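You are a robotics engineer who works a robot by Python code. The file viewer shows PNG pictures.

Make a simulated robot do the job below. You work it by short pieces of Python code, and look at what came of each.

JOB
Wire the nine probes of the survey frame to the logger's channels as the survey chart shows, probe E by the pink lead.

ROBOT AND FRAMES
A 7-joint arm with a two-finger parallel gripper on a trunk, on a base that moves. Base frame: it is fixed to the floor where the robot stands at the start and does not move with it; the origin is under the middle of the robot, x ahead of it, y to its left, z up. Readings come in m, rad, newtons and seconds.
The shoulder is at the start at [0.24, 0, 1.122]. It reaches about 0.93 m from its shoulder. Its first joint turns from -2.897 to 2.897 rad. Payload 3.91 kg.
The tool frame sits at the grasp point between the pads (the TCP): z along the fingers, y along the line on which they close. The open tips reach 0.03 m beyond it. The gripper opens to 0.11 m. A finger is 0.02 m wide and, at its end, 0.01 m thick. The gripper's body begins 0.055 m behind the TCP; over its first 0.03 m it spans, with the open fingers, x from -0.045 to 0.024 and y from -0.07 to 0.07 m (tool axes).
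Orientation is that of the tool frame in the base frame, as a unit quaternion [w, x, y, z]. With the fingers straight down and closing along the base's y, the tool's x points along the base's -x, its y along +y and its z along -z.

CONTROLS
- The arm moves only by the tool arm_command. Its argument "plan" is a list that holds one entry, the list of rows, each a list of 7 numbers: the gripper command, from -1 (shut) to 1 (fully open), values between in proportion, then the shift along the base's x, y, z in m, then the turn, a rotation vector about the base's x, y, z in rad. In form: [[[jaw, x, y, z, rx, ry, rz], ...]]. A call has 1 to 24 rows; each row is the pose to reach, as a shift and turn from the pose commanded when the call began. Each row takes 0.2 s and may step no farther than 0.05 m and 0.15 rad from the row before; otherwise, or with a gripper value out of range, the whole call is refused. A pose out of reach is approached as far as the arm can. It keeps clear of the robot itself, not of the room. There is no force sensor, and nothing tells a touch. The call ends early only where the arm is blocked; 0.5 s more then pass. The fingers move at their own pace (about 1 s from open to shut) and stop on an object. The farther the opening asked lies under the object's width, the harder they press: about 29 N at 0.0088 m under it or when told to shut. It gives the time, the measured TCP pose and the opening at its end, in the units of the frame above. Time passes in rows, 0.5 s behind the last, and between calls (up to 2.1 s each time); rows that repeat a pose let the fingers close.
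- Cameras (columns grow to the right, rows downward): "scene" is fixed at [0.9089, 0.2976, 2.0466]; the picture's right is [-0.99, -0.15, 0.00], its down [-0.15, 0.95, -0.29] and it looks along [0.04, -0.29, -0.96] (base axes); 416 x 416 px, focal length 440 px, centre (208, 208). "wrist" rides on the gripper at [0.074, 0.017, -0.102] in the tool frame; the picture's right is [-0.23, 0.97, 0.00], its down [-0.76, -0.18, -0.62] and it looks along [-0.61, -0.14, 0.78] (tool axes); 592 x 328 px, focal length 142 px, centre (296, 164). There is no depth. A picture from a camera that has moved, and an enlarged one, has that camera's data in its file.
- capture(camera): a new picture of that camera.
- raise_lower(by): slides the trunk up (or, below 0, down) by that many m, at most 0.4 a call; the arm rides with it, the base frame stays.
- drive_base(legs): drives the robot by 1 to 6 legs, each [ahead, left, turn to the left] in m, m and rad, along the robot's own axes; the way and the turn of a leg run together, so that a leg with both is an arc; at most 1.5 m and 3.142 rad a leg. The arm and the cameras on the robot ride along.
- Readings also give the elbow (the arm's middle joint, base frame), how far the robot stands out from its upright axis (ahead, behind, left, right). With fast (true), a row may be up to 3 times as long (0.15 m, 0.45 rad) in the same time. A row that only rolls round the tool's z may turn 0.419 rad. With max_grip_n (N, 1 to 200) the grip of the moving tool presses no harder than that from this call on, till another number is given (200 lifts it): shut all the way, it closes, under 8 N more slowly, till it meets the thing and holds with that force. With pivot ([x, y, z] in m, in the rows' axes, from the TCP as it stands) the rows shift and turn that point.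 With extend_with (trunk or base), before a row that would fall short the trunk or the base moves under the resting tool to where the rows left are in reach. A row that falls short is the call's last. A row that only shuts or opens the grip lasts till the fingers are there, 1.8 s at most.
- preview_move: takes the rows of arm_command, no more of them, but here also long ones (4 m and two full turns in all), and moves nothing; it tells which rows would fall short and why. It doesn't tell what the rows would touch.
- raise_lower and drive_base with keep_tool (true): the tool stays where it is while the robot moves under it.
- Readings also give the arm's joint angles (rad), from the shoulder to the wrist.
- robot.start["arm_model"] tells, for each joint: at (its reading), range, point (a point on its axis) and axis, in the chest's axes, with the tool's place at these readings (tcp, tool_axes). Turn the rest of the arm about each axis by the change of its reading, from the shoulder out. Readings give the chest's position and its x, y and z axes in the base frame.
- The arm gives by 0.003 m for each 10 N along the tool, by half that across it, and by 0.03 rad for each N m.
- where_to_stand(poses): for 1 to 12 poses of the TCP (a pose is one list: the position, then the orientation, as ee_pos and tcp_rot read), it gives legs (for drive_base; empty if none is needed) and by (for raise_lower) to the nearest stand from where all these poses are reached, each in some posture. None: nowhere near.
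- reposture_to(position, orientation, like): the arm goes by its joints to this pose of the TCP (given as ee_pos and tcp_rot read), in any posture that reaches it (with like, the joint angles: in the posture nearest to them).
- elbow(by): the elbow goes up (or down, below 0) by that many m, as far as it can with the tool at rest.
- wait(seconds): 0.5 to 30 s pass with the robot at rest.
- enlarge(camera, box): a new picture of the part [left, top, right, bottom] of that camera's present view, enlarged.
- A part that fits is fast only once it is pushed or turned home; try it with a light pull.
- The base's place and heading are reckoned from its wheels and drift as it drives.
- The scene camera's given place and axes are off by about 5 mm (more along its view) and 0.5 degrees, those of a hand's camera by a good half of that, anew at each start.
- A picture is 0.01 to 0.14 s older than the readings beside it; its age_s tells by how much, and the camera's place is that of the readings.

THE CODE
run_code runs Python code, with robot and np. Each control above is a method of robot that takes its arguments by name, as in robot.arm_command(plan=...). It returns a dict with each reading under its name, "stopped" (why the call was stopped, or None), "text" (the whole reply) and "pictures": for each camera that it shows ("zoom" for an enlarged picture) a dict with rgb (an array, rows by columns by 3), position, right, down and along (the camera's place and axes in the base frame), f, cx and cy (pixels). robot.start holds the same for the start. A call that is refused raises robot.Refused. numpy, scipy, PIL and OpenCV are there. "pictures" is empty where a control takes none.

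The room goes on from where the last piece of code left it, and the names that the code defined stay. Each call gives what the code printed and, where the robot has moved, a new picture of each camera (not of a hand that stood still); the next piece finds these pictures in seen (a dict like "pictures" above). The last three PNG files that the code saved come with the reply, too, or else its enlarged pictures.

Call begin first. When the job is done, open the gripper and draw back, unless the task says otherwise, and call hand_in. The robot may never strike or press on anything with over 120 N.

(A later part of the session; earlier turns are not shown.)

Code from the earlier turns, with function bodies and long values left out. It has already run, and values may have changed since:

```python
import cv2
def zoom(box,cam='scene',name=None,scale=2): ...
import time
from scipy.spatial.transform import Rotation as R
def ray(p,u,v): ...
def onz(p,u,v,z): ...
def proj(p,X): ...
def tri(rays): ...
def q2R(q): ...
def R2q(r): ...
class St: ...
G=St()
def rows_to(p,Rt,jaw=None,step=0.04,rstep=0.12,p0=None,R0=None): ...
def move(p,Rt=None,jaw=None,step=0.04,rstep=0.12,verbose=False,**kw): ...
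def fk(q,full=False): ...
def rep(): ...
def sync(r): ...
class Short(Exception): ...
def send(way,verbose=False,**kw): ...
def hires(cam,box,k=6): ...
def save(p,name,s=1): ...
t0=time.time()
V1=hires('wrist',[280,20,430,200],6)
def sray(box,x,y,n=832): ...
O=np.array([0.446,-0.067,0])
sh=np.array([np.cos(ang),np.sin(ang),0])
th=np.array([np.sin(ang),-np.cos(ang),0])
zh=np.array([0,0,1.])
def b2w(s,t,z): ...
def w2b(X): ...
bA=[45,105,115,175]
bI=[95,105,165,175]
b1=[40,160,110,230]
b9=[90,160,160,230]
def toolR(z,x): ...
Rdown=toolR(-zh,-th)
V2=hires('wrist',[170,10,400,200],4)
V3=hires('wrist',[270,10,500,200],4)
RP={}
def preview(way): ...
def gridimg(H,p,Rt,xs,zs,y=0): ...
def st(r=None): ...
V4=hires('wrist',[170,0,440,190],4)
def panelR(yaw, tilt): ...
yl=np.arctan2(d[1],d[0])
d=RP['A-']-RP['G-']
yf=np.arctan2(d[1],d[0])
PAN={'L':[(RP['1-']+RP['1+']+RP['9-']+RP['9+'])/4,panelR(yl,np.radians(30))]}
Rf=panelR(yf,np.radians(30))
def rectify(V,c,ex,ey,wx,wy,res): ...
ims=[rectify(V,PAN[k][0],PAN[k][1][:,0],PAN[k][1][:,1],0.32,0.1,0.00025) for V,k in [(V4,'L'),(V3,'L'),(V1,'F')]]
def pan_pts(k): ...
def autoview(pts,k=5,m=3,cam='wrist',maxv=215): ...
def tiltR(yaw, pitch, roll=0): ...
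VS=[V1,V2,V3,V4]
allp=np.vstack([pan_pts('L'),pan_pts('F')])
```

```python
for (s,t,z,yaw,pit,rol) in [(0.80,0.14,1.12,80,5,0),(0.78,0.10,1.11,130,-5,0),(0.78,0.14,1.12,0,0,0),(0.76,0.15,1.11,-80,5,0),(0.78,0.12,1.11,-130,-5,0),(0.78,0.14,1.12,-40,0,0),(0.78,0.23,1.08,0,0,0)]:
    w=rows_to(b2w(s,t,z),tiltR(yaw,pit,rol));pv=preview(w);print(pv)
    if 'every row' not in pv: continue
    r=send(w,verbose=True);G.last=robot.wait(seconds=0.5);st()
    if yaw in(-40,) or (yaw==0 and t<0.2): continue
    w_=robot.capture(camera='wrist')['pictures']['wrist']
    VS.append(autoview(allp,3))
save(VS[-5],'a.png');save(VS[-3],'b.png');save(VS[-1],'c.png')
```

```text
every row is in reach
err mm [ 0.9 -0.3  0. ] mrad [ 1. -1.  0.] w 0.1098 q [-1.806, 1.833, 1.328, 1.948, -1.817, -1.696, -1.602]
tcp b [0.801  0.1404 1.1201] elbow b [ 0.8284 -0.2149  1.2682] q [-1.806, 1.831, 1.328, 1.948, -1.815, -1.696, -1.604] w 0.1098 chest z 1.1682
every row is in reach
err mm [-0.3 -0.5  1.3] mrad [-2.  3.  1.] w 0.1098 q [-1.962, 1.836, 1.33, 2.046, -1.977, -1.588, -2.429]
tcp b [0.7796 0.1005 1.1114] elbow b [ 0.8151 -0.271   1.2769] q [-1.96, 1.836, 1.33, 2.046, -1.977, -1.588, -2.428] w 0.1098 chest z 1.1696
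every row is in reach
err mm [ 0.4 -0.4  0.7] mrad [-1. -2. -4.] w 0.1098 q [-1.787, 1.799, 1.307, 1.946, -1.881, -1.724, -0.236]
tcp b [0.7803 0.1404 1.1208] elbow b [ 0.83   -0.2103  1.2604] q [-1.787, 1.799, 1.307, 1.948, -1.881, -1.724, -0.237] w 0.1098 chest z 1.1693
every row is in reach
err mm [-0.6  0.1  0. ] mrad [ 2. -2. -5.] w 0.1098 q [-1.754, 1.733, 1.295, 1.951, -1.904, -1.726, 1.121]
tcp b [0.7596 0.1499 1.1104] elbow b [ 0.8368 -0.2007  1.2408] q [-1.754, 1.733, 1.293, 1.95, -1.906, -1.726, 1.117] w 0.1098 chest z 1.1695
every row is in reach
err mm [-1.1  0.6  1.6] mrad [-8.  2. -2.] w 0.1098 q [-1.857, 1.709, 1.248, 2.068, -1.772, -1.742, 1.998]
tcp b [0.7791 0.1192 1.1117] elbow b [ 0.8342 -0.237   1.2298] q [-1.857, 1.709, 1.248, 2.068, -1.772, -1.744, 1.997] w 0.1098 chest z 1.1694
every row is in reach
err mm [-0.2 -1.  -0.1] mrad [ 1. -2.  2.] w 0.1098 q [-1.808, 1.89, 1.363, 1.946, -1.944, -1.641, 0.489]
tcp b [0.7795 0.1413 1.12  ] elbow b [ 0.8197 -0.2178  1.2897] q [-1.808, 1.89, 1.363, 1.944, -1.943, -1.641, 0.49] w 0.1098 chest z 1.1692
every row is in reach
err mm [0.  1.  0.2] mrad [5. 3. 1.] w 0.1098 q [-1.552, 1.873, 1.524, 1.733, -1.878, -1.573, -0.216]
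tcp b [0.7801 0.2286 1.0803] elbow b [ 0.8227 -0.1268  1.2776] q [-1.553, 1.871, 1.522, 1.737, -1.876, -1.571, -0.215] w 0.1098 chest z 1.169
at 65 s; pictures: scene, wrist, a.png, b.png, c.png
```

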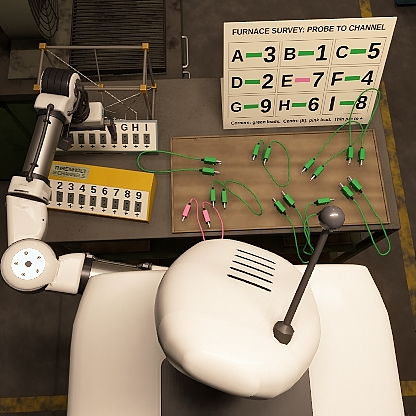

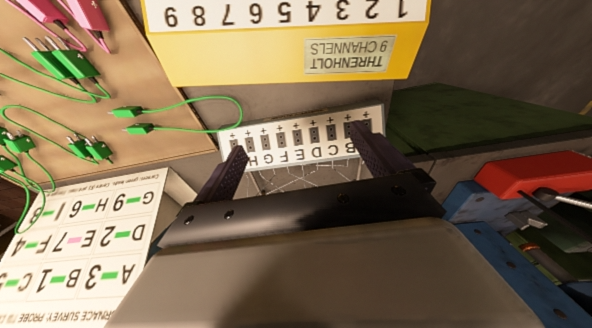

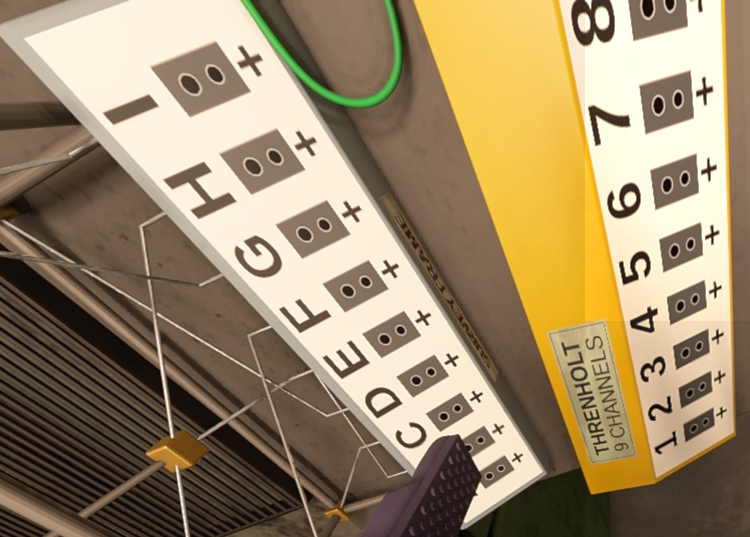

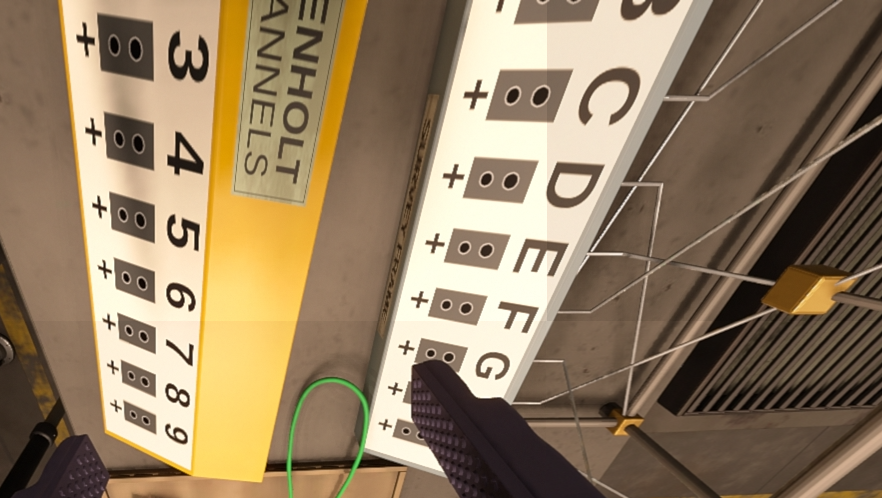

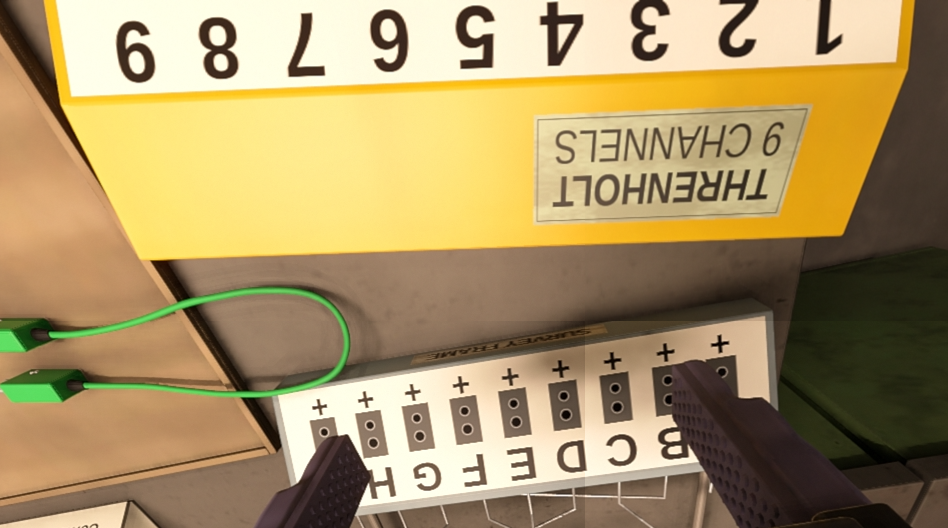

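```python
from scipy.optimize import least_squares
RES=0.0002
def gray(a): return a.astype(np.float32).mean(-1)
def synth(kind):
    ss=4;n={'hi':44,'lo':42,'plus':60}[kind];x=((np.arange(n*ss)+0.5)/ss-n/2)*RES*1000;X,Y=np.meshgrid(x,x);r=np.hypot(X,Y)
    if kind=='plus':
        im=np.where(((abs(X)<1.0)&(abs(Y)<5))|((abs(Y)<1.0)&(abs(X)<5)),30,230.)
    else:
        ro=3.5 if kind=='hi' else 3.1
        im=np.where(r<ro-0.6,40,np.where(r<ro,200,90.))
    return cv2.GaussianBlur(cv2.resize(im.astype(np.float32),(n,n),interpolation=cv2.INTER_AREA),(0,0),1.0)
TPL={k:synth(k) for k in('hi','lo','plus')}
FU={'hi':0.00555,'lo':-0.00555,'plus':-0.0213}
FE={}  # (panel,i,kind)->(e,u)
for pn in 'LF':
    for i in range(9):
        for k in FU: FE[pn,i,k]=np.array([(i-4)*0.03,FU[k]])
        FE[pn,i,'g']=np.array([(i-4)*0.03,0.031])
def fpos(key,PAN_=None):
    c,Rp=(PAN_ or PAN)[key[0]];return c+Rp[:,:2]@FE[key]
def match(V,key,srch=0.004,tpl=None):
    c,Rp=PAN[key[0]];X=fpos(key)
    T=TPL[key] if key[2]=='g' else TPL[key[2]]
    wx=T.shape[1]*RES+2*srch;wy=T.shape[0]*RES+2*srch
    cs=np.array([X+a*Rp[:,0]*T.shape[1]*RES/2+b*Rp[:,1]*T.shape[0]*RES/2 for a in(-1,1) for b in(-1,1)])
    if ((cs-V['position'])@V['along']).min()<0.02: return None
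    uv=proj(V,cs);h,w=V['rgb'].shape[:2]
    if uv.min()<0 or uv[:,0].max()>w or uv[:,1].max()>h: return None
    g=gray(rectify(V,X,Rp[:,0],Rp[:,1],wx,wy,RES))
    m=cv2.matchTemplate(g,T,cv2.TM_CCOEFF_NORMED);_,sc,_,(x,y)=cv2.minMaxLoc(m)
    if x in(0,m.shape[1]-1) or y in(0,m.shape[0]-1): return None
    dx=0.5*(m[y,x-1]-m[y,x+1])/(m[y,x-1]-2*m[y,x]+m[y,x+1]);dy=0.5*(m[y-1,x]-m[y+1,x])/(m[y-1,x]-2*m[y,x]+m[y+1,x])
    de=(x+dx-(m.shape[1]-1)/2)*RES;du=-(y+dy-(m.shape[0]-1)/2)*RES
    return proj(V,X+Rp[:,0]*de+Rp[:,1]*du),sc,de,du
for i in range(9):
    for pn,V in(('L',V4),('F',VS[-1] if 1<i<7 else None)):
        if V is None: V=V1
        c,Rp=PAN[pn];TPL[pn,i,'g']=gray(rectify(V,fpos((pn,i,'g')),Rp[:,0],Rp[:,1],0.022,0.022,RES))
TPL['F',1,'g']=gray(rectify(VS[4],fpos(('F',1,'g')),PAN['F'][1][:,0],PAN['F'][1][:,1],0.022,0.022,RES))
save(np.vstack([np.hstack([TPL[pn,i,'g'] for i in range(9)]) for pn in 'LF']).astype(np.uint8),'a.png')
TH={'hi':0.7,'lo':0.7,'plus':0.88,'g':0.9}
def detect(V,srch=0.004,pans='LF'):
    out={}
    for key in FE:
        if key[0] not in pans: continue
        m=match(V,key,srch)
        if m is not None and m[1]>TH[key[2]]: out[key]=m
    return out
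for V in VS:
    V['det']=detect(V);d=V['det']
    print(len(d),{k:sum(1 for q in d if q[2]==k) for k in TH},[np.round(np.median([m[2:] for q,m in d.items() if q[0]==pn] or [[0,0]],axis=0)*1000,1) for pn in 'LF'])
```

```text
66 {'hi': 16, 'lo': 17, 'plus': 18, 'g': 15} [array([0.6, 0.1], dtype=float32), array([ 0.1, -0. ], dtype=float32)]
66 {'hi': 17, 'lo': 16, 'plus': 16, 'g': 17} [array([-0.2,  0.4], dtype=float32), array([-0.3,  0.5], dtype=float32)]
61 {'hi': 15, 'lo': 16, 'plus': 16, 'g': 14} [array([-1. ,  0.5], dtype=float32), array([-1.4,  0.6], dtype=float32)]
61 {'hi': 15, 'lo': 15, 'plus': 16, 'g': 15} [array([ 0.5, -0.1], dtype=float32), array([0.4, 0.5], dtype=float32)]
39 {'hi': 7, 'lo': 7, 'plus': 9, 'g': 16} [array([-1. ,  0.1], dtype=float32), array([-0.7,  0. ], dtype=float32)]
65 {'hi': 16, 'lo': 16, 'plus': 16, 'g': 17} [array([0.8, 1. ], dtype=float32), array([0.1, 0.5], dtype=float32)]
65 {'hi': 16, 'lo': 17, 'plus': 16, 'g': 16} [array([-2.1, -0.4], dtype=float32), array([-2.7,  0.3], dtype=float32)]
66 {'hi': 17, 'lo': 16, 'plus': 16, 'g': 17} [array([-0.9, -0.1], dtype=float32), array([-1.1,  0.2], dtype=float32)]
66 {'hi': 18, 'lo': 18, 'plus': 17, 'g': 13} [array([0.7, 0.3], dtype=float32), array([ 0.4, -0.3], dtype=float32)]
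37 {'hi': 8, 'lo': 9, 'plus': 9, 'g': 11} [array([0.5, 3.8], dtype=float32), array([1.3, 3.1], dtype=float32)]
30 {'hi': 12, 'lo': 7, 'plus': 0, 'g': 11} [array([-0.9,  3.6], dtype=float32), array([-1.3,  3.8], dtype=float32)]
49 {'hi': 12, 'lo': 13, 'plus': 14, 'g': 10} [array([-2.8,  1.2], dtype=float32), array([-2.7,  1.2], dtype=float32)]
3 {'hi': 1, 'lo': 0, 'plus': 0, 'g': 2} [array([0., 0.]), array([-1.9,  2.5], dtype=float32)]
33 {'hi': 7, 'lo': 9, 'plus': 9, 'g': 8} [array([-2.4,  1.8], dtype=float32), array([-1.4,  1.6], dtype=float32)]
at 65 s; pictures: a.png
```

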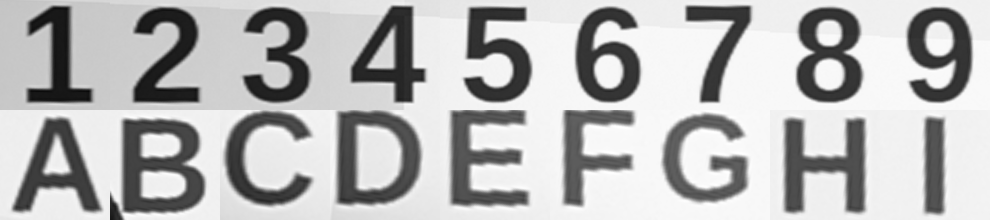

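```python
def camR(V):
    M=np.array([V['right'],V['down'],V['along']]).T; return R.from_matrix(M)
for V in VS:
    V.setdefault('raw',(np.array(V['position']),camR(V)))
    Rt=q2R(V['rd']['tcp_rot']);print(Rt.inv().apply(V['raw'][0]-V['rd']['ee_pos'])*1000,(Rt.inv()*V['raw'][1]).as_rotvec())
def setpose(V,p,Rc):
    M=Rc.as_matrix();V['position']=p;V['right'],V['down'],V['along']=M[:,0],M[:,1],M[:,2]
GK=[k for k in FE if k[2]=='g']
def ba(VS,HE0=np.zeros(6)):
    nV=len(VS);PAN0={k:[v[0].copy(),v[1].copy()] for k,v in PAN.items()}
    obs=[(np.array([list(FE).index(k) for k in V['det']],int),np.array([m[0] for m in V['det'].values()])) for V in VS]
    keys=list(FE)
    def unpack(x):
        he=x[:6];P={}
        for j,pn in enumerate('LF'):
            P[pn]=[PAN0[pn][0]+x[6+6*j:9+6*j],R.from_rotvec(x[9+6*j:12+6*j]).as_matrix()@PAN0[pn][1]]
        pitch,hs,pu,fs=x[18:22];fe={}
        for k in keys:
            if k[2]=='g': j=GK.index(k);fe[k]=FE[k]+x[22+2*j:24+2*j]
            else: fe[k]=np.array([(k[1]-4)*(0.03+pitch),{'hi':0.00555+hs,'lo':-0.00555-hs,'plus':-0.0213+pu}[k[2]]])
        return he,P,fe,x[58:].reshape(nV,6),fs
    def pose(V,he,d):
        p,Rc=V['raw'];Rc2=R.from_rotvec(d[3:])*Rc
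        return p+d[:3]+Rc2.apply(he[:3]),Rc2*R.from_rotvec(he[3:])
    def res(x,split=False):
        he,P,fe,D,fs=unpack(x);X=np.array([P[k[0]][0]+P[k[0]][1][:,:2]@fe[k] for k in keys]);out=[]
        for V,(ix,uv),d in zip(VS,obs,D):
            if len(ix)==0: out.append(np.zeros(0));continue
            p,Rc=pose(V,he,d);Y=Rc.inv().apply(X[ix]-p)
            out.append(((Y[:,:2]/Y[:,2:]*V['f']*(1+fs)+[V['cx'],V['cy']]-uv)/0.3).ravel())
        if split: return out
        return np.concatenate(out+[(D[:,:3]/0.0007).ravel(),(D[:,3:]/0.0015).ravel(),he[:3]/0.003,he[3:]/0.005,x[22:58]/0.003,[fs/0.002]])
    x0=np.zeros(58+6*nV);x0[:6]=HE0
    s=least_squares(res,x0,loss='soft_l1',x_scale=1e-3,f_scale=2)
    he,P,fe,D,fs=unpack(s.x)
    C=np.linalg.inv(s.jac.T@s.jac);sd=np.sqrt(np.diag(C))
    print('he',he*1000,'sd',sd[:6]*1000,'\npitch,hs,pu,fs',s.x[18:22]*1000,'pan sd',sd[6:18]*1000)
    for V,d,o in zip(VS,D,res(s.x,True)):
        setpose(V,*pose(V,he,d));print(len(o)//2,np.round(np.sqrt(np.mean(o**2))*0.3,2) if len(o) else 0,np.round(d*1000,1))
    PAN.update(P);FE.update(fe);return he
HE=ba(VS)
for V in VS: V['det']=detect(V,0.003)
HE=ba(VS,HE)
for k in PAN: print(k,PAN[k][0],w2b(PAN[k][0]),'\n',PAN[k][1],np.degrees(np.arcsin(PAN[k][1][2,1])))
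```

```text
[  72.4742   17.0878 -102.7   ] [-0.4774 -0.6021  1.7239]
[  72.8321   16.5222 -102.1472] [-0.4813 -0.6022  1.7231]
[  71.9775   18.1023 -102.1   ] [-0.4755 -0.6014  1.7228]
[  73.594    16.2143 -103.1074] [-0.4757 -0.6037  1.7237]
[  75.3329   17.1651 -102.6334] [-0.4784 -0.605   1.7242]
[  74.6591   17.7119 -101.9216] [-0.4782 -0.6021  1.7262]
[  73.7885   17.3487 -102.9843] [-0.4784 -0.602   1.7241]
[  73.0237   16.8698 -103.2375] [-0.4798 -0.6027  1.7212]
[  73.774    17.1039 -102.3417] [-0.4809 -0.6017  1.7241]
[  74.0477   16.6958 -101.3805] [-0.4778 -0.6039  1.7262]
[  73.0498   17.0195 -102.2828] [-0.4816 -0.6038  1.7239]
[  73.0402   17.4792 -102.6074] [-0.4794 -0.6012  1.7225]
[  74.5374   18.2053 -100.8958] [-0.4772 -0.6002  1.7244]
[  72.2034   17.4047 -102.9925] [-0.4796 -0.6031  1.7228]
he [ 0.0538 -1.0571  2.6102 -3.0826  3.77   -0.3329] sd [0.3187 0.7954 0.9602 0.6598 1.3193 1.3929] 
pitch,hs,pu,fs [-0.0463 -0.0531  0.2887  0.2223] pan sd [0.3027 0.3288 1.1573 0.9834 0.7483 1.7658 0.3637 0.3984 1.1521 1.6663 0.7773 1.7727]
66 0.1 [ 0.7  0.1 -0.1 -0.7 -0.3 -0.4]
66 0.1 [0.3 0.2 0.2 0.5 1.3 0.3]
61 0.1 [-1.2 -0.3 -0.3  0.1 -1.6 -0.5]
61 0.15 [ 1.1 -0.5 -0.6 -0.8 -0.4  1. ]
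39 0.12 [ 0.1  0.1  0.4 -1.1 -1.4 -0.5]
65 0.13 [-0.4 -0.4  0.6  0.7  0.5 -0. ]
65 0.2 [-0.6 -0.3 -0.5  0.3  0.1 -0.7]
66 0.2 [ 0.1 -0.2 -0.6  0.7  0.7 -0.3]
66 0.1 [ 0.   0.1  0.6 -1.4 -0.2  1.2]
37 0.12 [-0.1  0.4  0.5  0.5 -0.5  1.8]
30 0.06 [-0.2 -0.5 -0.5 -0.4  0.4 -0.8]
49 0.13 [ 0.4 -0.   0.1 -0.1 -0.5  0.5]
3 0.08 [-0.1  1.  -0.1  1.1  0.  -0.7]
33 0.1 [-0.1  0.5  0.3  0.9  0.9 -0.9]
he [-0.0093 -1.0909  2.653  -3.2016  3.9325 -0.2452] sd [0.2883 0.7814 0.9566 0.5814 1.2416 1.3745] 
pitch,hs,pu,fs [-0.0515 -0.054   0.2954  0.1437] pan sd [0.2988 0.328  1.1483 0.8902 0.6286 1.7405 0.3605 0.398  1.1465 1.5499 0.6695 1.747 ]
66 0.1 [ 0.7  0.1 -0.2 -0.7 -0.2 -0.4]
66 0.1 [0.2 0.2 0.1 0.5 1.4 0.3]
61 0.1 [-1.2 -0.3 -0.4  0.1 -1.6 -0.5]
61 0.15 [ 1.1 -0.5 -0.6 -0.9 -0.4  1. ]
39 0.12 [ 0.1  0.1  0.4 -1.  -1.4 -0.5]
65 0.13 [-0.4 -0.3  0.5  0.5  0.6 -0.1]
65 0.19 [-0.7 -0.3 -0.5  0.3 -0.  -0.7]
65 0.2 [ 0.1 -0.2 -0.6  0.7  0.7 -0.4]
66 0.1 [-0.   0.1  0.5 -1.5 -0.2  1.2]
61 0.11 [-0.1  0.3  0.6  0.8 -0.6  1.8]
59 0.09 [-0.2 -0.5 -0.5 -0.6  0.5 -0.8]
51 0.13 [ 0.4 -0.1  0.1 -0.  -0.8  0.5]
55 0.13 [-0.   1.   0.1  1.4  0.3 -0.3]
34 0.1 [-0.1  0.5  0.3  0.9  0.9 -1. ]
L [ 1.2483 -0.0134  0.9523] [0.7981 0.0977 0.9523] 
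 [[-1.     -0.0064  0.0026]
 [ 0.0068 -0.866   0.5   ]
 [-0.0009  0.5     0.866 ]] 30.002219614095917
F [ 1.2574 -0.1937  0.9523] [0.7733 0.2765 0.9523] 
 [[-0.992   0.1088 -0.064 ]
 [-0.1262 -0.8588  0.4966]
 [-0.0009  0.5007  0.8656]] 30.043478881457
at 65 s; pictures: none, as the robot has not moved
```

```python
MP=np.array([0.0735,0.0172,-0.1024]);MR=R.from_rotvec([-0.479,-0.6025,1.7237])
CP=MP+MR.apply(HE[:3]);CR=MR*R.from_rotvec(HE[3:])   # true camera in the tool frame
print(CP,CR.as_rotvec())
def tool_of(V):
    Rc=camR(V);Rt=Rc*CR.inv();return np.array(V['position'])-Rt.apply(CP),Rt
def fixcam(V):
    V.setdefault('raw',(np.array(V['position']),camR(V)));p,Rc=V['raw']
    p1=p+Rc.apply(HE[:3]);R1=Rc*R.from_rotvec(HE[3:])
    Rt=q2R(V['rd']['tcp_rot']);p2=np.array(V['rd']['ee_pos'])+Rt.apply(CP);R2=Rt*CR
    if np.linalg.norm(p1-p2)<0.004:
        p1=(p1+p2)/2;R1=R.from_rotvec((R2*R1.inv()).as_rotvec()/2)*R1
    setpose(V,p1,R1);return V
def localize(V,sp=0.0006,sr=0.0012,srch=0.003,verbose=True):
    p0,R0=np.array(V['position']),camR(V)
    for it in range(2):
        det=detect(V,srch if it==0 else 0.0015)
        if len(det)<4:
            if verbose: print('localize: too few',len(det))
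            return 0
        X=np.array([fpos(k) for k in det]);uv=np.array([m[0] for m in det.values()])
        def res(x):
            Y=(R.from_rotvec(x[3:])*R0).inv().apply(X-p0-x[:3])
            return np.concatenate([((Y[:,:2]/Y[:,2:]*V['f']+[V['cx'],V['cy']]-uv)/0.3).ravel(),x[:3]/sp,x[3:]/sr])
        s=least_squares(res,np.zeros(6),loss='soft_l1',x_scale=1e-3,f_scale=2)
        setpose(V,p0+s.x[:3],R.from_rotvec(s.x[3:])*R0)
    V['det']=det
    if verbose: print('localize n',len(det),'rms',round(float(np.sqrt(np.mean(s.fun[:-6]**2))*0.3),2),'corr',np.round(s.x*1000,1))
    return len(det)
def wview(pts,k=4,m=3,maxv=215):
    return fixcam(autoview(pts,k,m,'wrist',maxv))
move(b2w(0.66,0.16,1.10),tiltR(0,0))
move(b2w(0.55,0.17,1.05),tiltR(0,10),verbose=True);G.last=robot.wait(seconds=0.5);st()
T1=fixcam(hires('wrist',[170,0,480,200],4));localize(T1);save(T1,'a.png')
move(b2w(0.42,0.17,1.06),tiltR(40,15),verbose=True);G.last=robot.wait(seconds=0.5);st()
T2=fixcam(hires('wrist',[170,0,480,200],4));localize(T2);save(T2,'b.png')
```

```text
[ 0.0727  0.017  -0.0996] [-0.4844 -0.6026  1.7214]
err mm [ 1.5 -0.9 -1. ] mrad [ 3. -5. -2.] w 0.1098 q [-1.485, 1.883, 1.414, 2.384, -1.754, -1.351, -0.951]
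tcp b [0.5515 0.171  1.0491] elbow b [ 0.8171 -0.1088  1.2855] q [-1.487, 1.881, 1.414, 2.384, -1.756, -1.349, -0.949] w 0.1098 chest z 1.1693
localize n 15 rms 0.12 corr [ 0.3  0.4  0.3 -0.5 -1.   1.1]
err mm [-0.  -0.6  0.8] mrad [ 1.  4. -1.] w 0.1098 q [-0.97, 1.894, 1.401, 2.374, -1.696, -1.592, -2.143]
tcp b [0.4198 0.1707 1.0607] elbow b [0.7384 0.0505 1.289 ] q [-0.97, 1.895, 1.401, 2.374, -1.698, -1.592, -2.143] w 0.1098 chest z 1.1699
localize n 24 rms 0.2 corr [ 0.3  0.7  0.5 -1.7  0.1 -0. ]
at 70 s; pictures: scene, wrist, a.png, b.png
```

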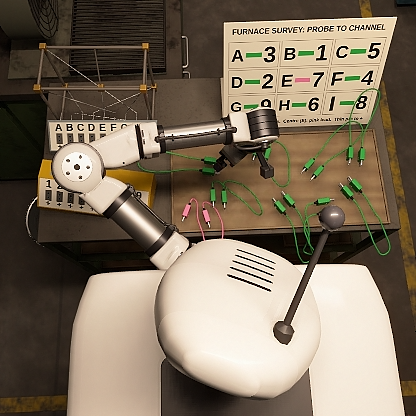

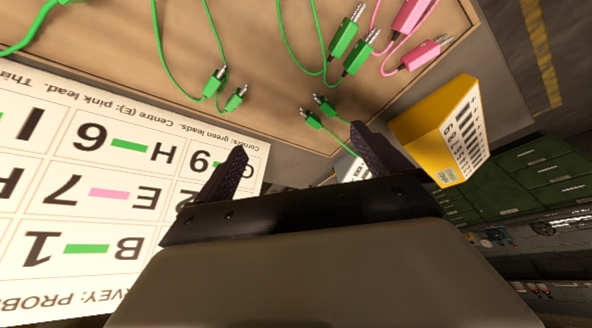

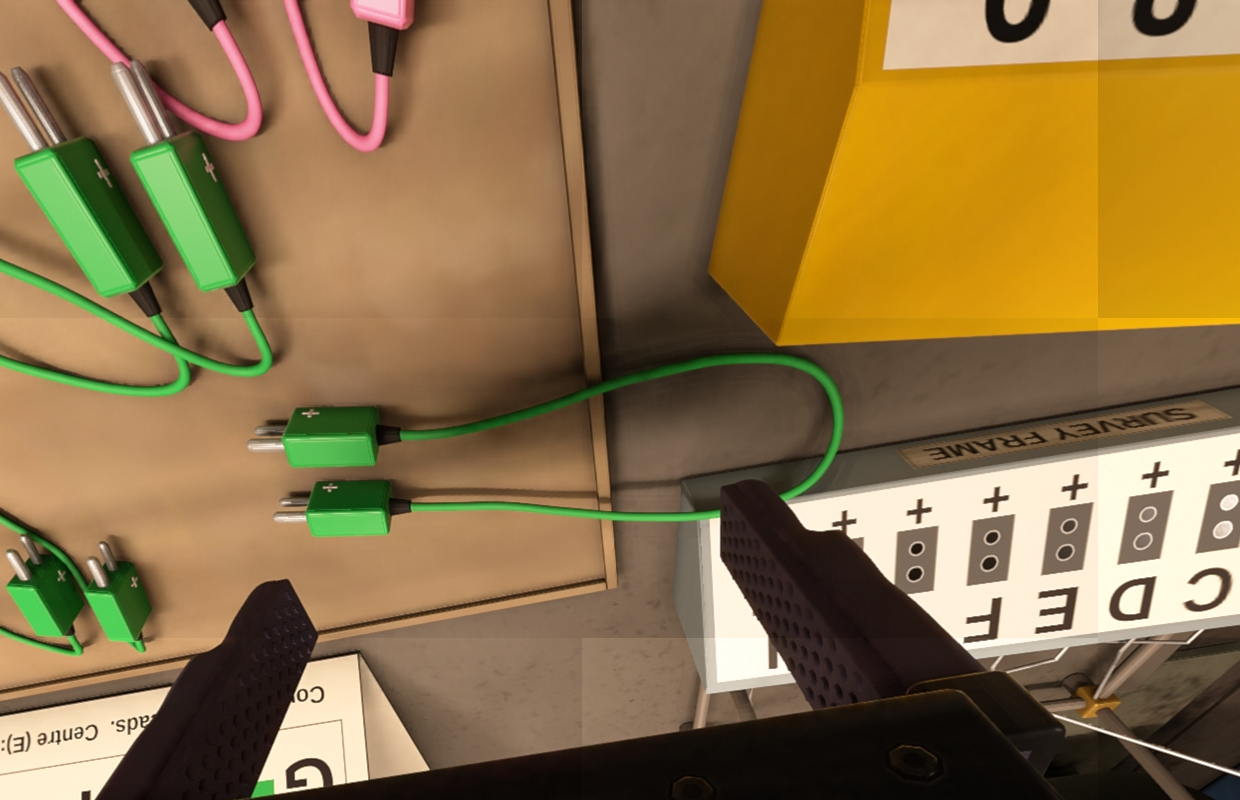

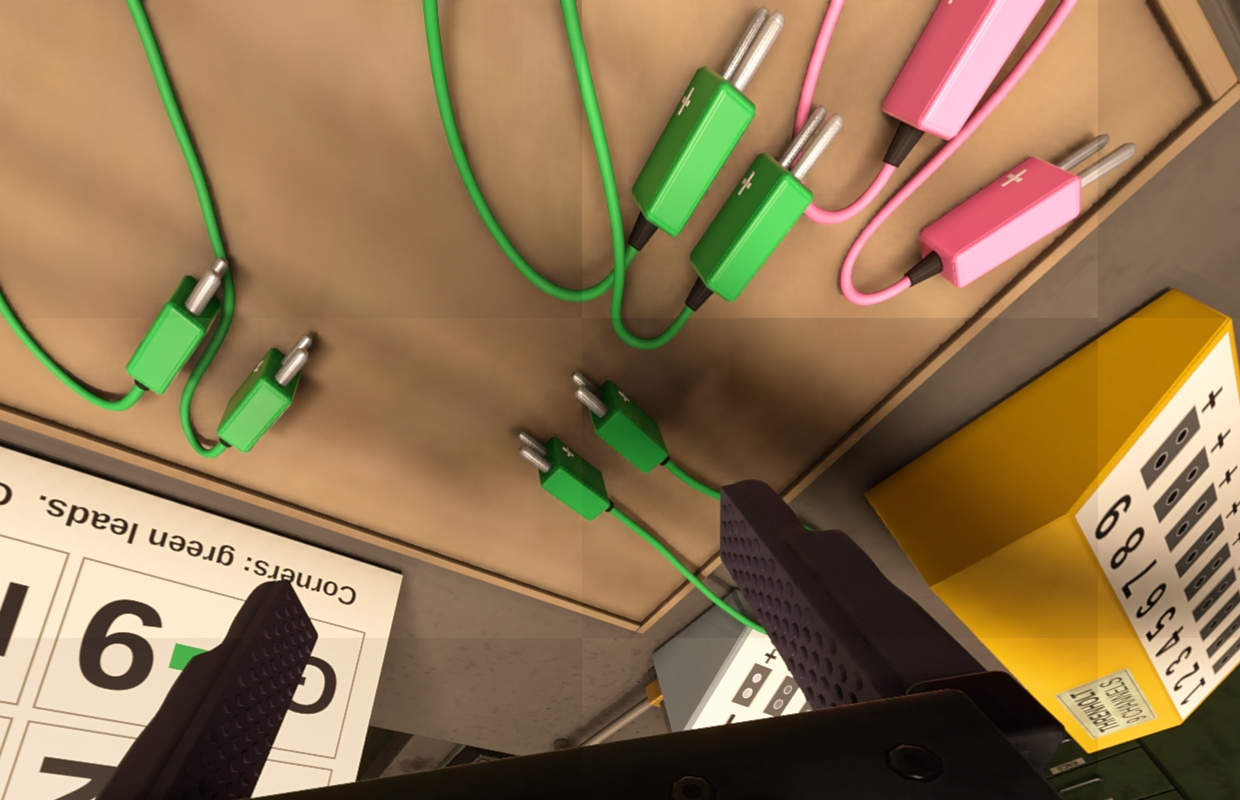

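```python
def cscore(rgb,col):
    a=rgb.astype(np.float32);r_,g_,b_=a[...,0],a[...,1],a[...,2]
    if col=='g': return (g_-np.maximum(r_,b_))/(g_+25)
    return (np.minimum(r_*0.62,b_*1.0)*0+ (b_-g_)+0.12*(r_-g_))/(r_+25)
CT={'g':0.12,'p':0.05}
def cmask(V,col):
    key='m'+col
    if key not in V: V[key]=cv2.GaussianBlur(cscore(V['rgb'],col),(0,0),0.7)
    return V[key]
DIM=np.array([0.035,0.0127,0.0254]);RR=0.001
SG=np.array([[a,b,c] for a in(-1,1) for b in(-1,1) for c in(-1,1)])
from scipy.spatial import ConvexHull
from scipy.ndimage import map_coordinates
def hull(V,c,Rp,dim=None):
    dim=DIM if dim is None else dim
    X=c+Rp.apply(SG*(dim/2-RR));uv=proj(V,X);return X,uv,ConvexHull(uv).vertices
def edge_obs(V,c,Rp,col,srch,dim=None,n=14):
    # edge points along the predicted outline: (corner i, corner j, pixel)
    X,uv,hv=hull(V,c,Rp,dim);S=cmask(V,col);out=[];z=np.linalg.norm(c-V['position']);zz=(c-V['position'])@V['along']
    sp=srch*V['f']/zz;ts=np.arange(-sp,sp+0.25,0.5);cen=uv.mean(0);rp=RR*V['f']/zz
    for i,j in zip(hv,np.roll(hv,-1)):
        d=uv[j]-uv[i];L=np.linalg.norm(d)
        if L<4: continue
        nn=np.array([d[1],-d[0]])/L;nn*=np.sign(nn@(uv[i]-cen))
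        m=max(2,int(n*np.linalg.norm(X[j]-X[i])/0.035))
        for f_ in (np.arange(m)+0.5)/m:
            p=uv[i]+d*f_+nn*rp;P=p+ts[:,None]*nn
            if P.min()<1 or P[:,0].max()>S.shape[1]-1 or P[:,1].max()>S.shape[0]-1: continue
            s=map_coordinates(S,[P[:,1]-0.5,P[:,0]-0.5],order=1)
            k=np.where((s[:-1]>CT[col])&(s[1:]<=CT[col]))[0]
            if len(k)==0: continue
            k=k[np.argmin(abs(ts[k]))]
            a=s[max(k-7,0):k+1].max();b=s[k+1:k+8].min();th_=(a+b)/2
            lo=max(k-5,0);kk=np.where((s[lo:k+6][:-1]>th_)&(s[lo:k+6][1:]<=th_))[0]
            if len(kk)==0: continue
            k=lo+kk[np.argmin(abs(kk+lo-k))];t=ts[k]+0.5*(s[k]-th_)/(s[k]-s[k+1]);e=p+t*nn
            q=(e+nn*4).astype(int);q=np.clip(q,0,[S.shape[1]-1,S.shape[0]-1]);dark=V['rgb'][q[1],q[0]].astype(int)
            out.append((i,j,e,dark))
    return out
def edge_res(V,obs,c,Rp,dim=None):
    dim=DIM if dim is None else dim
    if not obs: return np.zeros(0)
    X=c+Rp.apply(SG*(dim/2-RR));I=np.array([o[0] for o in obs]);J=np.array([o[1] for o in obs]);E=np.array([o[2] for o in obs])
    D=V['along']+np.outer((E[:,0]-V['cx'])/V['f'],V['right'])+np.outer((E[:,1]-V['cy'])/V['f'],V['down'])
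    N=np.cross(D,X[J]-X[I]);N/=np.linalg.norm(N,axis=1)[:,None]
    N*=np.sign(((X[I]-c)*N).sum(1))[:,None]
    return ((V['position']-X[I])*N).sum(1)-RR
def yawR(a): return R.from_rotvec(zh*a)   # plug axes: x pins, y thin side, z thick-pin side
def draw(V,c,Rp,im=None,colr=(255,0,0),pins=True):
    im=V['rgb'].copy() if im is None else im
    X=c+Rp.apply(SG*DIM/2);uv=proj(V,X)-0.5
    for i in range(8):
        for j in range(i):
            if np.abs(SG[i]-SG[j]).sum()==2: cv2.line(im,tuple(np.round(uv[i]*16).astype(int)),tuple(np.round(uv[j]*16).astype(int)),colr,1,cv2.LINE_AA,4)
    if pins:
        for s in(-1,1):
            uv=proj(V,c+Rp.apply([[DIM[0]/2,0,s*0.00555],[DIM[0]/2+PINL,0,s*0.00555]]))-0.5
            cv2.line(im,tuple(np.round(uv[0]*16).astype(int)),tuple(np.round(uv[1]*16).astype(int)),(0,0,255),1,cv2.LINE_AA,4)
    return im
PINL=0.015
ini=[]
for a1,b1_,a2,b2,col in [((283,450),(378,450),(598,432),(652,470),'g'),((307,522),(388,522),(548,480),(597,518),'g'),((152,152),(222,290),(800,195),(722,297),'g'),((35,160),(118,292),(742,105),(668,232),'g')]:
    F,e1=tri([ray(T1,*a1),ray(T2,*a2)]);B,e2=tri([ray(T1,*b1_),ray(T2,*b2)]);print(w2b(F),w2b(B),np.linalg.norm(F-B),e1,e2)
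    ini.append([*((F+B)/2)[:2],np.arctan2(*(F-B)[1::-1])])
x=np.concatenate([[0.9225],DIM,np.ravel(ini)])
for srch in(0.004,0.002,0.001):
    ob=[[edge_obs(V,np.array([x[4+3*k],x[5+3*k],x[0]]),yawR(x[6+3*k]),'g',srch,x[1:4]) for V in(T1,T2)] for k in range(4)]
    def res(x): return np.concatenate([edge_res(V,ob[k][m],np.array([x[4+3*k],x[5+3*k],x[0]]),yawR(x[6+3*k]),x[1:4]) for k in range(4) for m,V in enumerate((T1,T2))])/0.0002
    s=least_squares(res,x,loss='cauchy',x_scale=1e-3);x=s.x;print(x,np.median(abs(s.fun))*0.2,len(s.fun))
DIM=x[1:4].copy();ZC=x[0];xfit=x
for V,nm in((T1,'a.png'),(T2,'b.png')):
    im=None
    for k in range(4): im=draw(V,np.array([x[4+3*k],x[5+3*k],x[0]]),yawR(x[6+3*k]),im)
    save(im[:600,:600] if V is T1 else im[:600,450:1050],nm,1.6)
```

```text
[0.4732 0.1718 0.9366] [0.5064 0.1797 0.9338] 0.034255237389098324 [0.002965126529811669, 0.0029651265298117502] [0.0011809137478242865, 0.0011809137478242524]
[0.467  0.2011 0.9366] [0.4986 0.21   0.9354] 0.032836816729661204 [0.0013750352814324474, 0.001375035281432476] [0.0012659570332588233, 0.0012659570332587446]
[0.4831 0.0861 0.9377] [0.4824 0.1172 0.9375] 0.03107901306525749 [0.0003719784677653959, 0.00037197846776539144] [0.00032258317078808055, 0.0003225831707880059]
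[0.4531 0.0804 0.9376] [0.4535 0.1107 0.9393] 0.03034450283860391 [9.894654095220652e-06, 9.894654095247445e-06] [6.112966622382076e-05, 6.112966622376777e-05]
[ 0.9251  0.0322  0.0124  0.0242  0.9597 -0.1456  3.1105  0.9587 -0.1775  3.0983  0.9383 -0.0759  1.7397  0.908  -0.076   1.7522] 0.11286594433625262 393
[ 0.9251  0.0323  0.0124  0.0242  0.9597 -0.1456  3.111   0.9587 -0.1775  3.099   0.9383 -0.0759  1.7403  0.908  -0.0761  1.7523] 0.09818209577208085 364
[ 0.9251  0.0321  0.0124  0.0243  0.9597 -0.1456  3.1123  0.9587 -0.1775  3.0981  0.9383 -0.076   1.7396  0.908  -0.0761  1.7525] 0.08322626280559374 342
at 70 s; pictures: a.png, b.png
```

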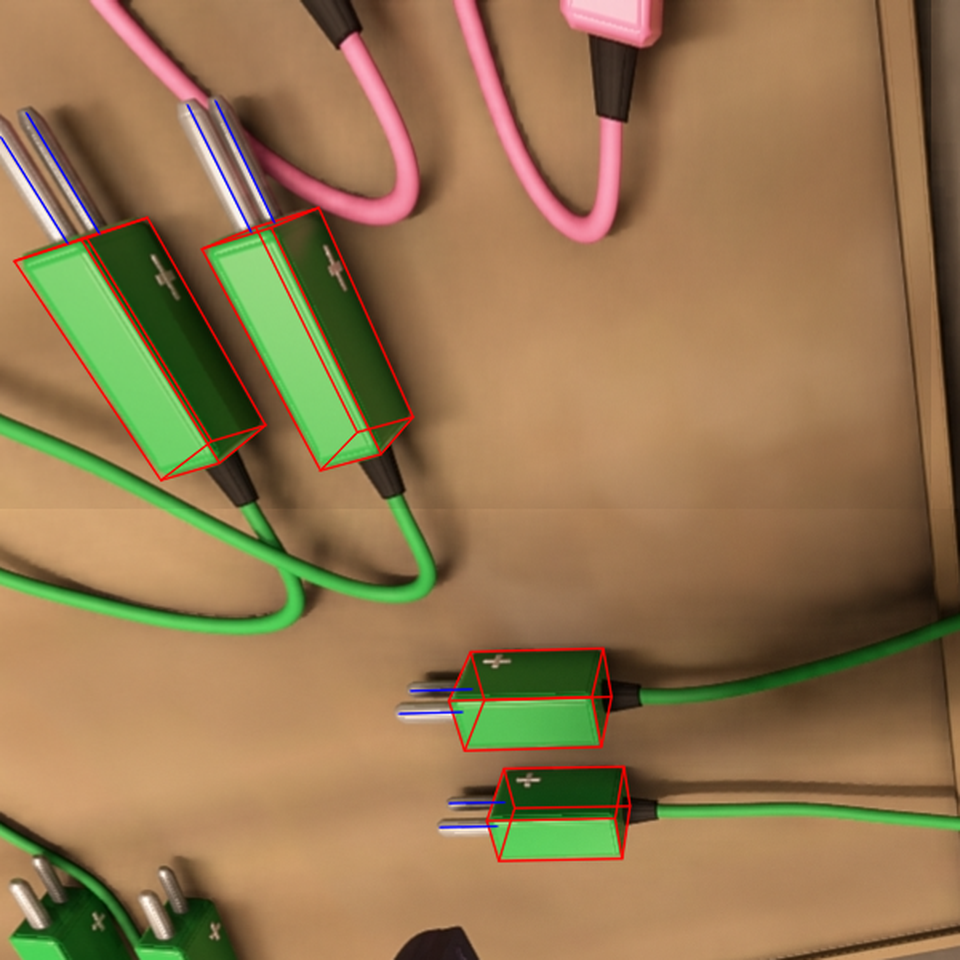

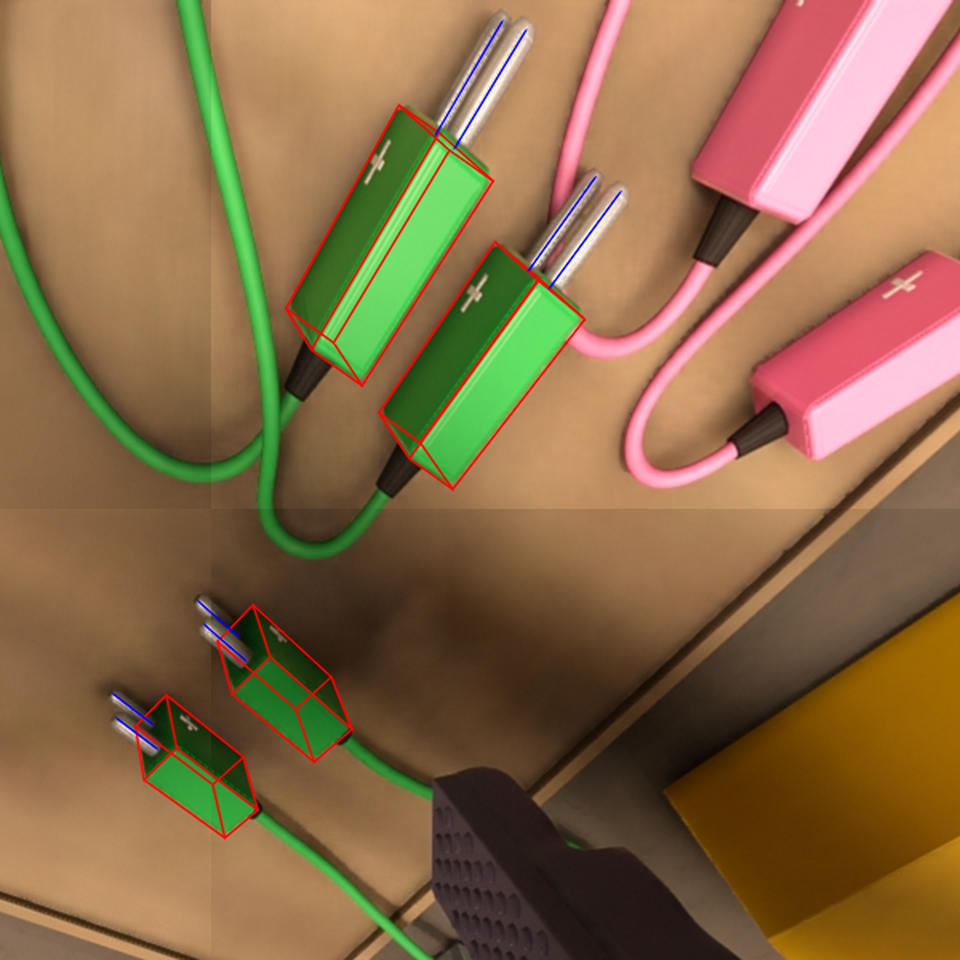

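```python
move(b2w(0.6,0.12,1.15),tiltR(0,0))
PARK=(b2w(0.98,-0.05,1.15),tiltR(30,0))
w=rows_to(*PARK);print(preview(w));send(w,verbose=True);G.last=robot.wait(seconds=0.5);st()
t0=time.time();SA=hires('scene',[25,30,410,260],5);print(time.time()-t0)
save(SA,'a.png',0.8)
```

```text
would fall short: row 7, 8, 9, 10, 11 (row 7: the arm would meet the robot's body; short by 0.026 m and 0.035 rad; another posture of the arm reaches the last pose; with extend_with the robot looks for a place from which the rows are in reach)
err mm [-138.3  -95.2   -0.1] mrad [  -2.   -4. -212.] w 0.1098 q [-2.044, 1.593, 1.066, 2.042, -1.836, -2.002, -0.398]
STOPPED None clock: 73.6
ee_pos: [1.261, 0.0705, 1.1499]
tcp_rot: [0.002, 0.51, 0.86, 0.0]
width: 0.1098
joint angles: [-2.044, 1.593, 1.066, 2.042, -1.836, -2.002, -0.398]
elbow: [1.1938, 0.3876, 1.1955]
out of reach, approached as far as the arm can: row 7 (row 7: the arm would meet the robot's body; short by 0.018 m and 0.017 rad)
joints allow a turn about the tool's z of: [3.316, 0.0]
trunk travel left (down, up): [-0.684, -0.001]
robot x, y, heading: [0.8477, 0.4379, -1.411]
stands out: [0.476, 0.34, 0.418, 0.34]
chest position: [0.8689, 0.2966, 1.1703]
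chest axes: [[0.1634, -0.9866, 0.0], [0.9866, 0.1634, -0.0001], [0.0001, 0.0, 1.0]]
Traceback (most recent call last):
  File "code28", line 4, in <module>
    w=rows_to(*PARK);print(preview(w));send(w,verbose=True);G.last=robot.wait(seconds=0.5);st()
                                       ~~~~^^^^^^^^^^^^^^^^
  File "code11", line 16, in send
    print('STOPPED',r['stopped'],r['text']); sync(r); raise Short('stopped')
                                                      ^^^^^^^^^^^^^^^^^^^^^^
Short: stopped
at 74 s; pictures: scene, wrist
```

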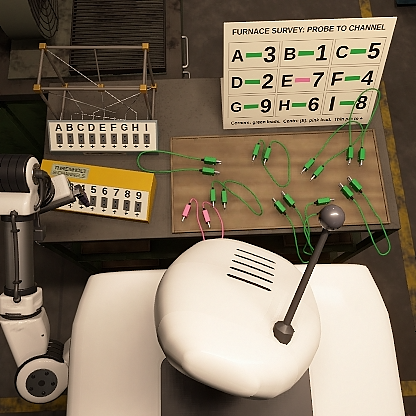

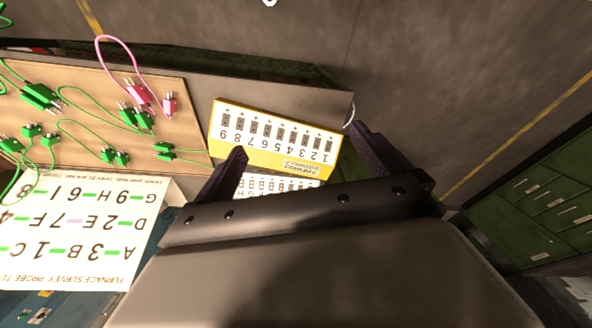

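```python
_send=send
def send(way,verbose=False,check=True,**kw):
    r=None
    for i in range(0,len(way),24):
        ch=way[i:i+24]
        if check:
            pv=preview(ch)
            if 'every row' not in pv: print('PREVIEW',pv); raise Short('preview')
        r=_send(ch,verbose,**kw)
    return r
t0=time.time();SA=hires('scene',[25,30,410,260],5);print(time.time()-t0)
SA['raw']=(np.array(SA['position']),camR(SA))
# rough start from hand-picked points
def sp_(box,x,y,n=832): return np.array([box[0]+x/n*(box[2]-box[0]),box[1]+y/n*(box[3]-box[1])])
pp=[(('F',0,'hi'),sp_(bA,170,376)),(('F',8,'hi'),sp_(bI,613,377)),(('L',0,'hi'),sp_(b1,100,395)),(('L',8,'hi'),sp_(b9,570,534))]
X=np.array([fpos(k) for k,_ in pp]);uv=np.array([(u-208)*5+[SA['cx'],SA['cy']] for _,u in pp])
p0,R0=SA['raw']
def res(x):
    Y=(R.from_rotvec(x[3:])*R0).inv().apply(X-p0-x[:3]);return np.concatenate([(Y[:,:2]/Y[:,2:]*SA['f']+[SA['cx'],SA['cy']]-uv).ravel()/0.5,x[:3]/[0.015,0.015,0.008],x[3:]/[0.009,0.009,0.02]])
s=least_squares(res,np.zeros(6),x_scale=1e-3);print(s.x,s.fun)
setpose(SA,p0+s.x[:3],R.from_rotvec(s.x[3:])*R0)
localize(SA,sp=0.01,sr=0.01)
im=None
for k in range(4): im=draw(SA,np.array([xfit[4+3*k],xfit[5+3*k],ZC]),yawR(xfit[6+3*k]),im)
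save(im[500:1000,700:1200],'a.png',2)
save(SA,'b.png',0.8)
```

```text
6.323199987411499
[-0.0091  0.002   0.0037 -0.0017 -0.0031 -0.0237] [-0.2222 -0.1109  0.1844  0.1341  0.1009  0.0198 -0.054  -0.0427 -0.6075  0.1347  0.4573 -0.1852 -0.343  -1.1856]
localize n 57 rms 0.08 corr [ 2.   0.5  0.3 -0.3  1.4 -0.6]
at 74 s; pictures: a.png, b.png
```

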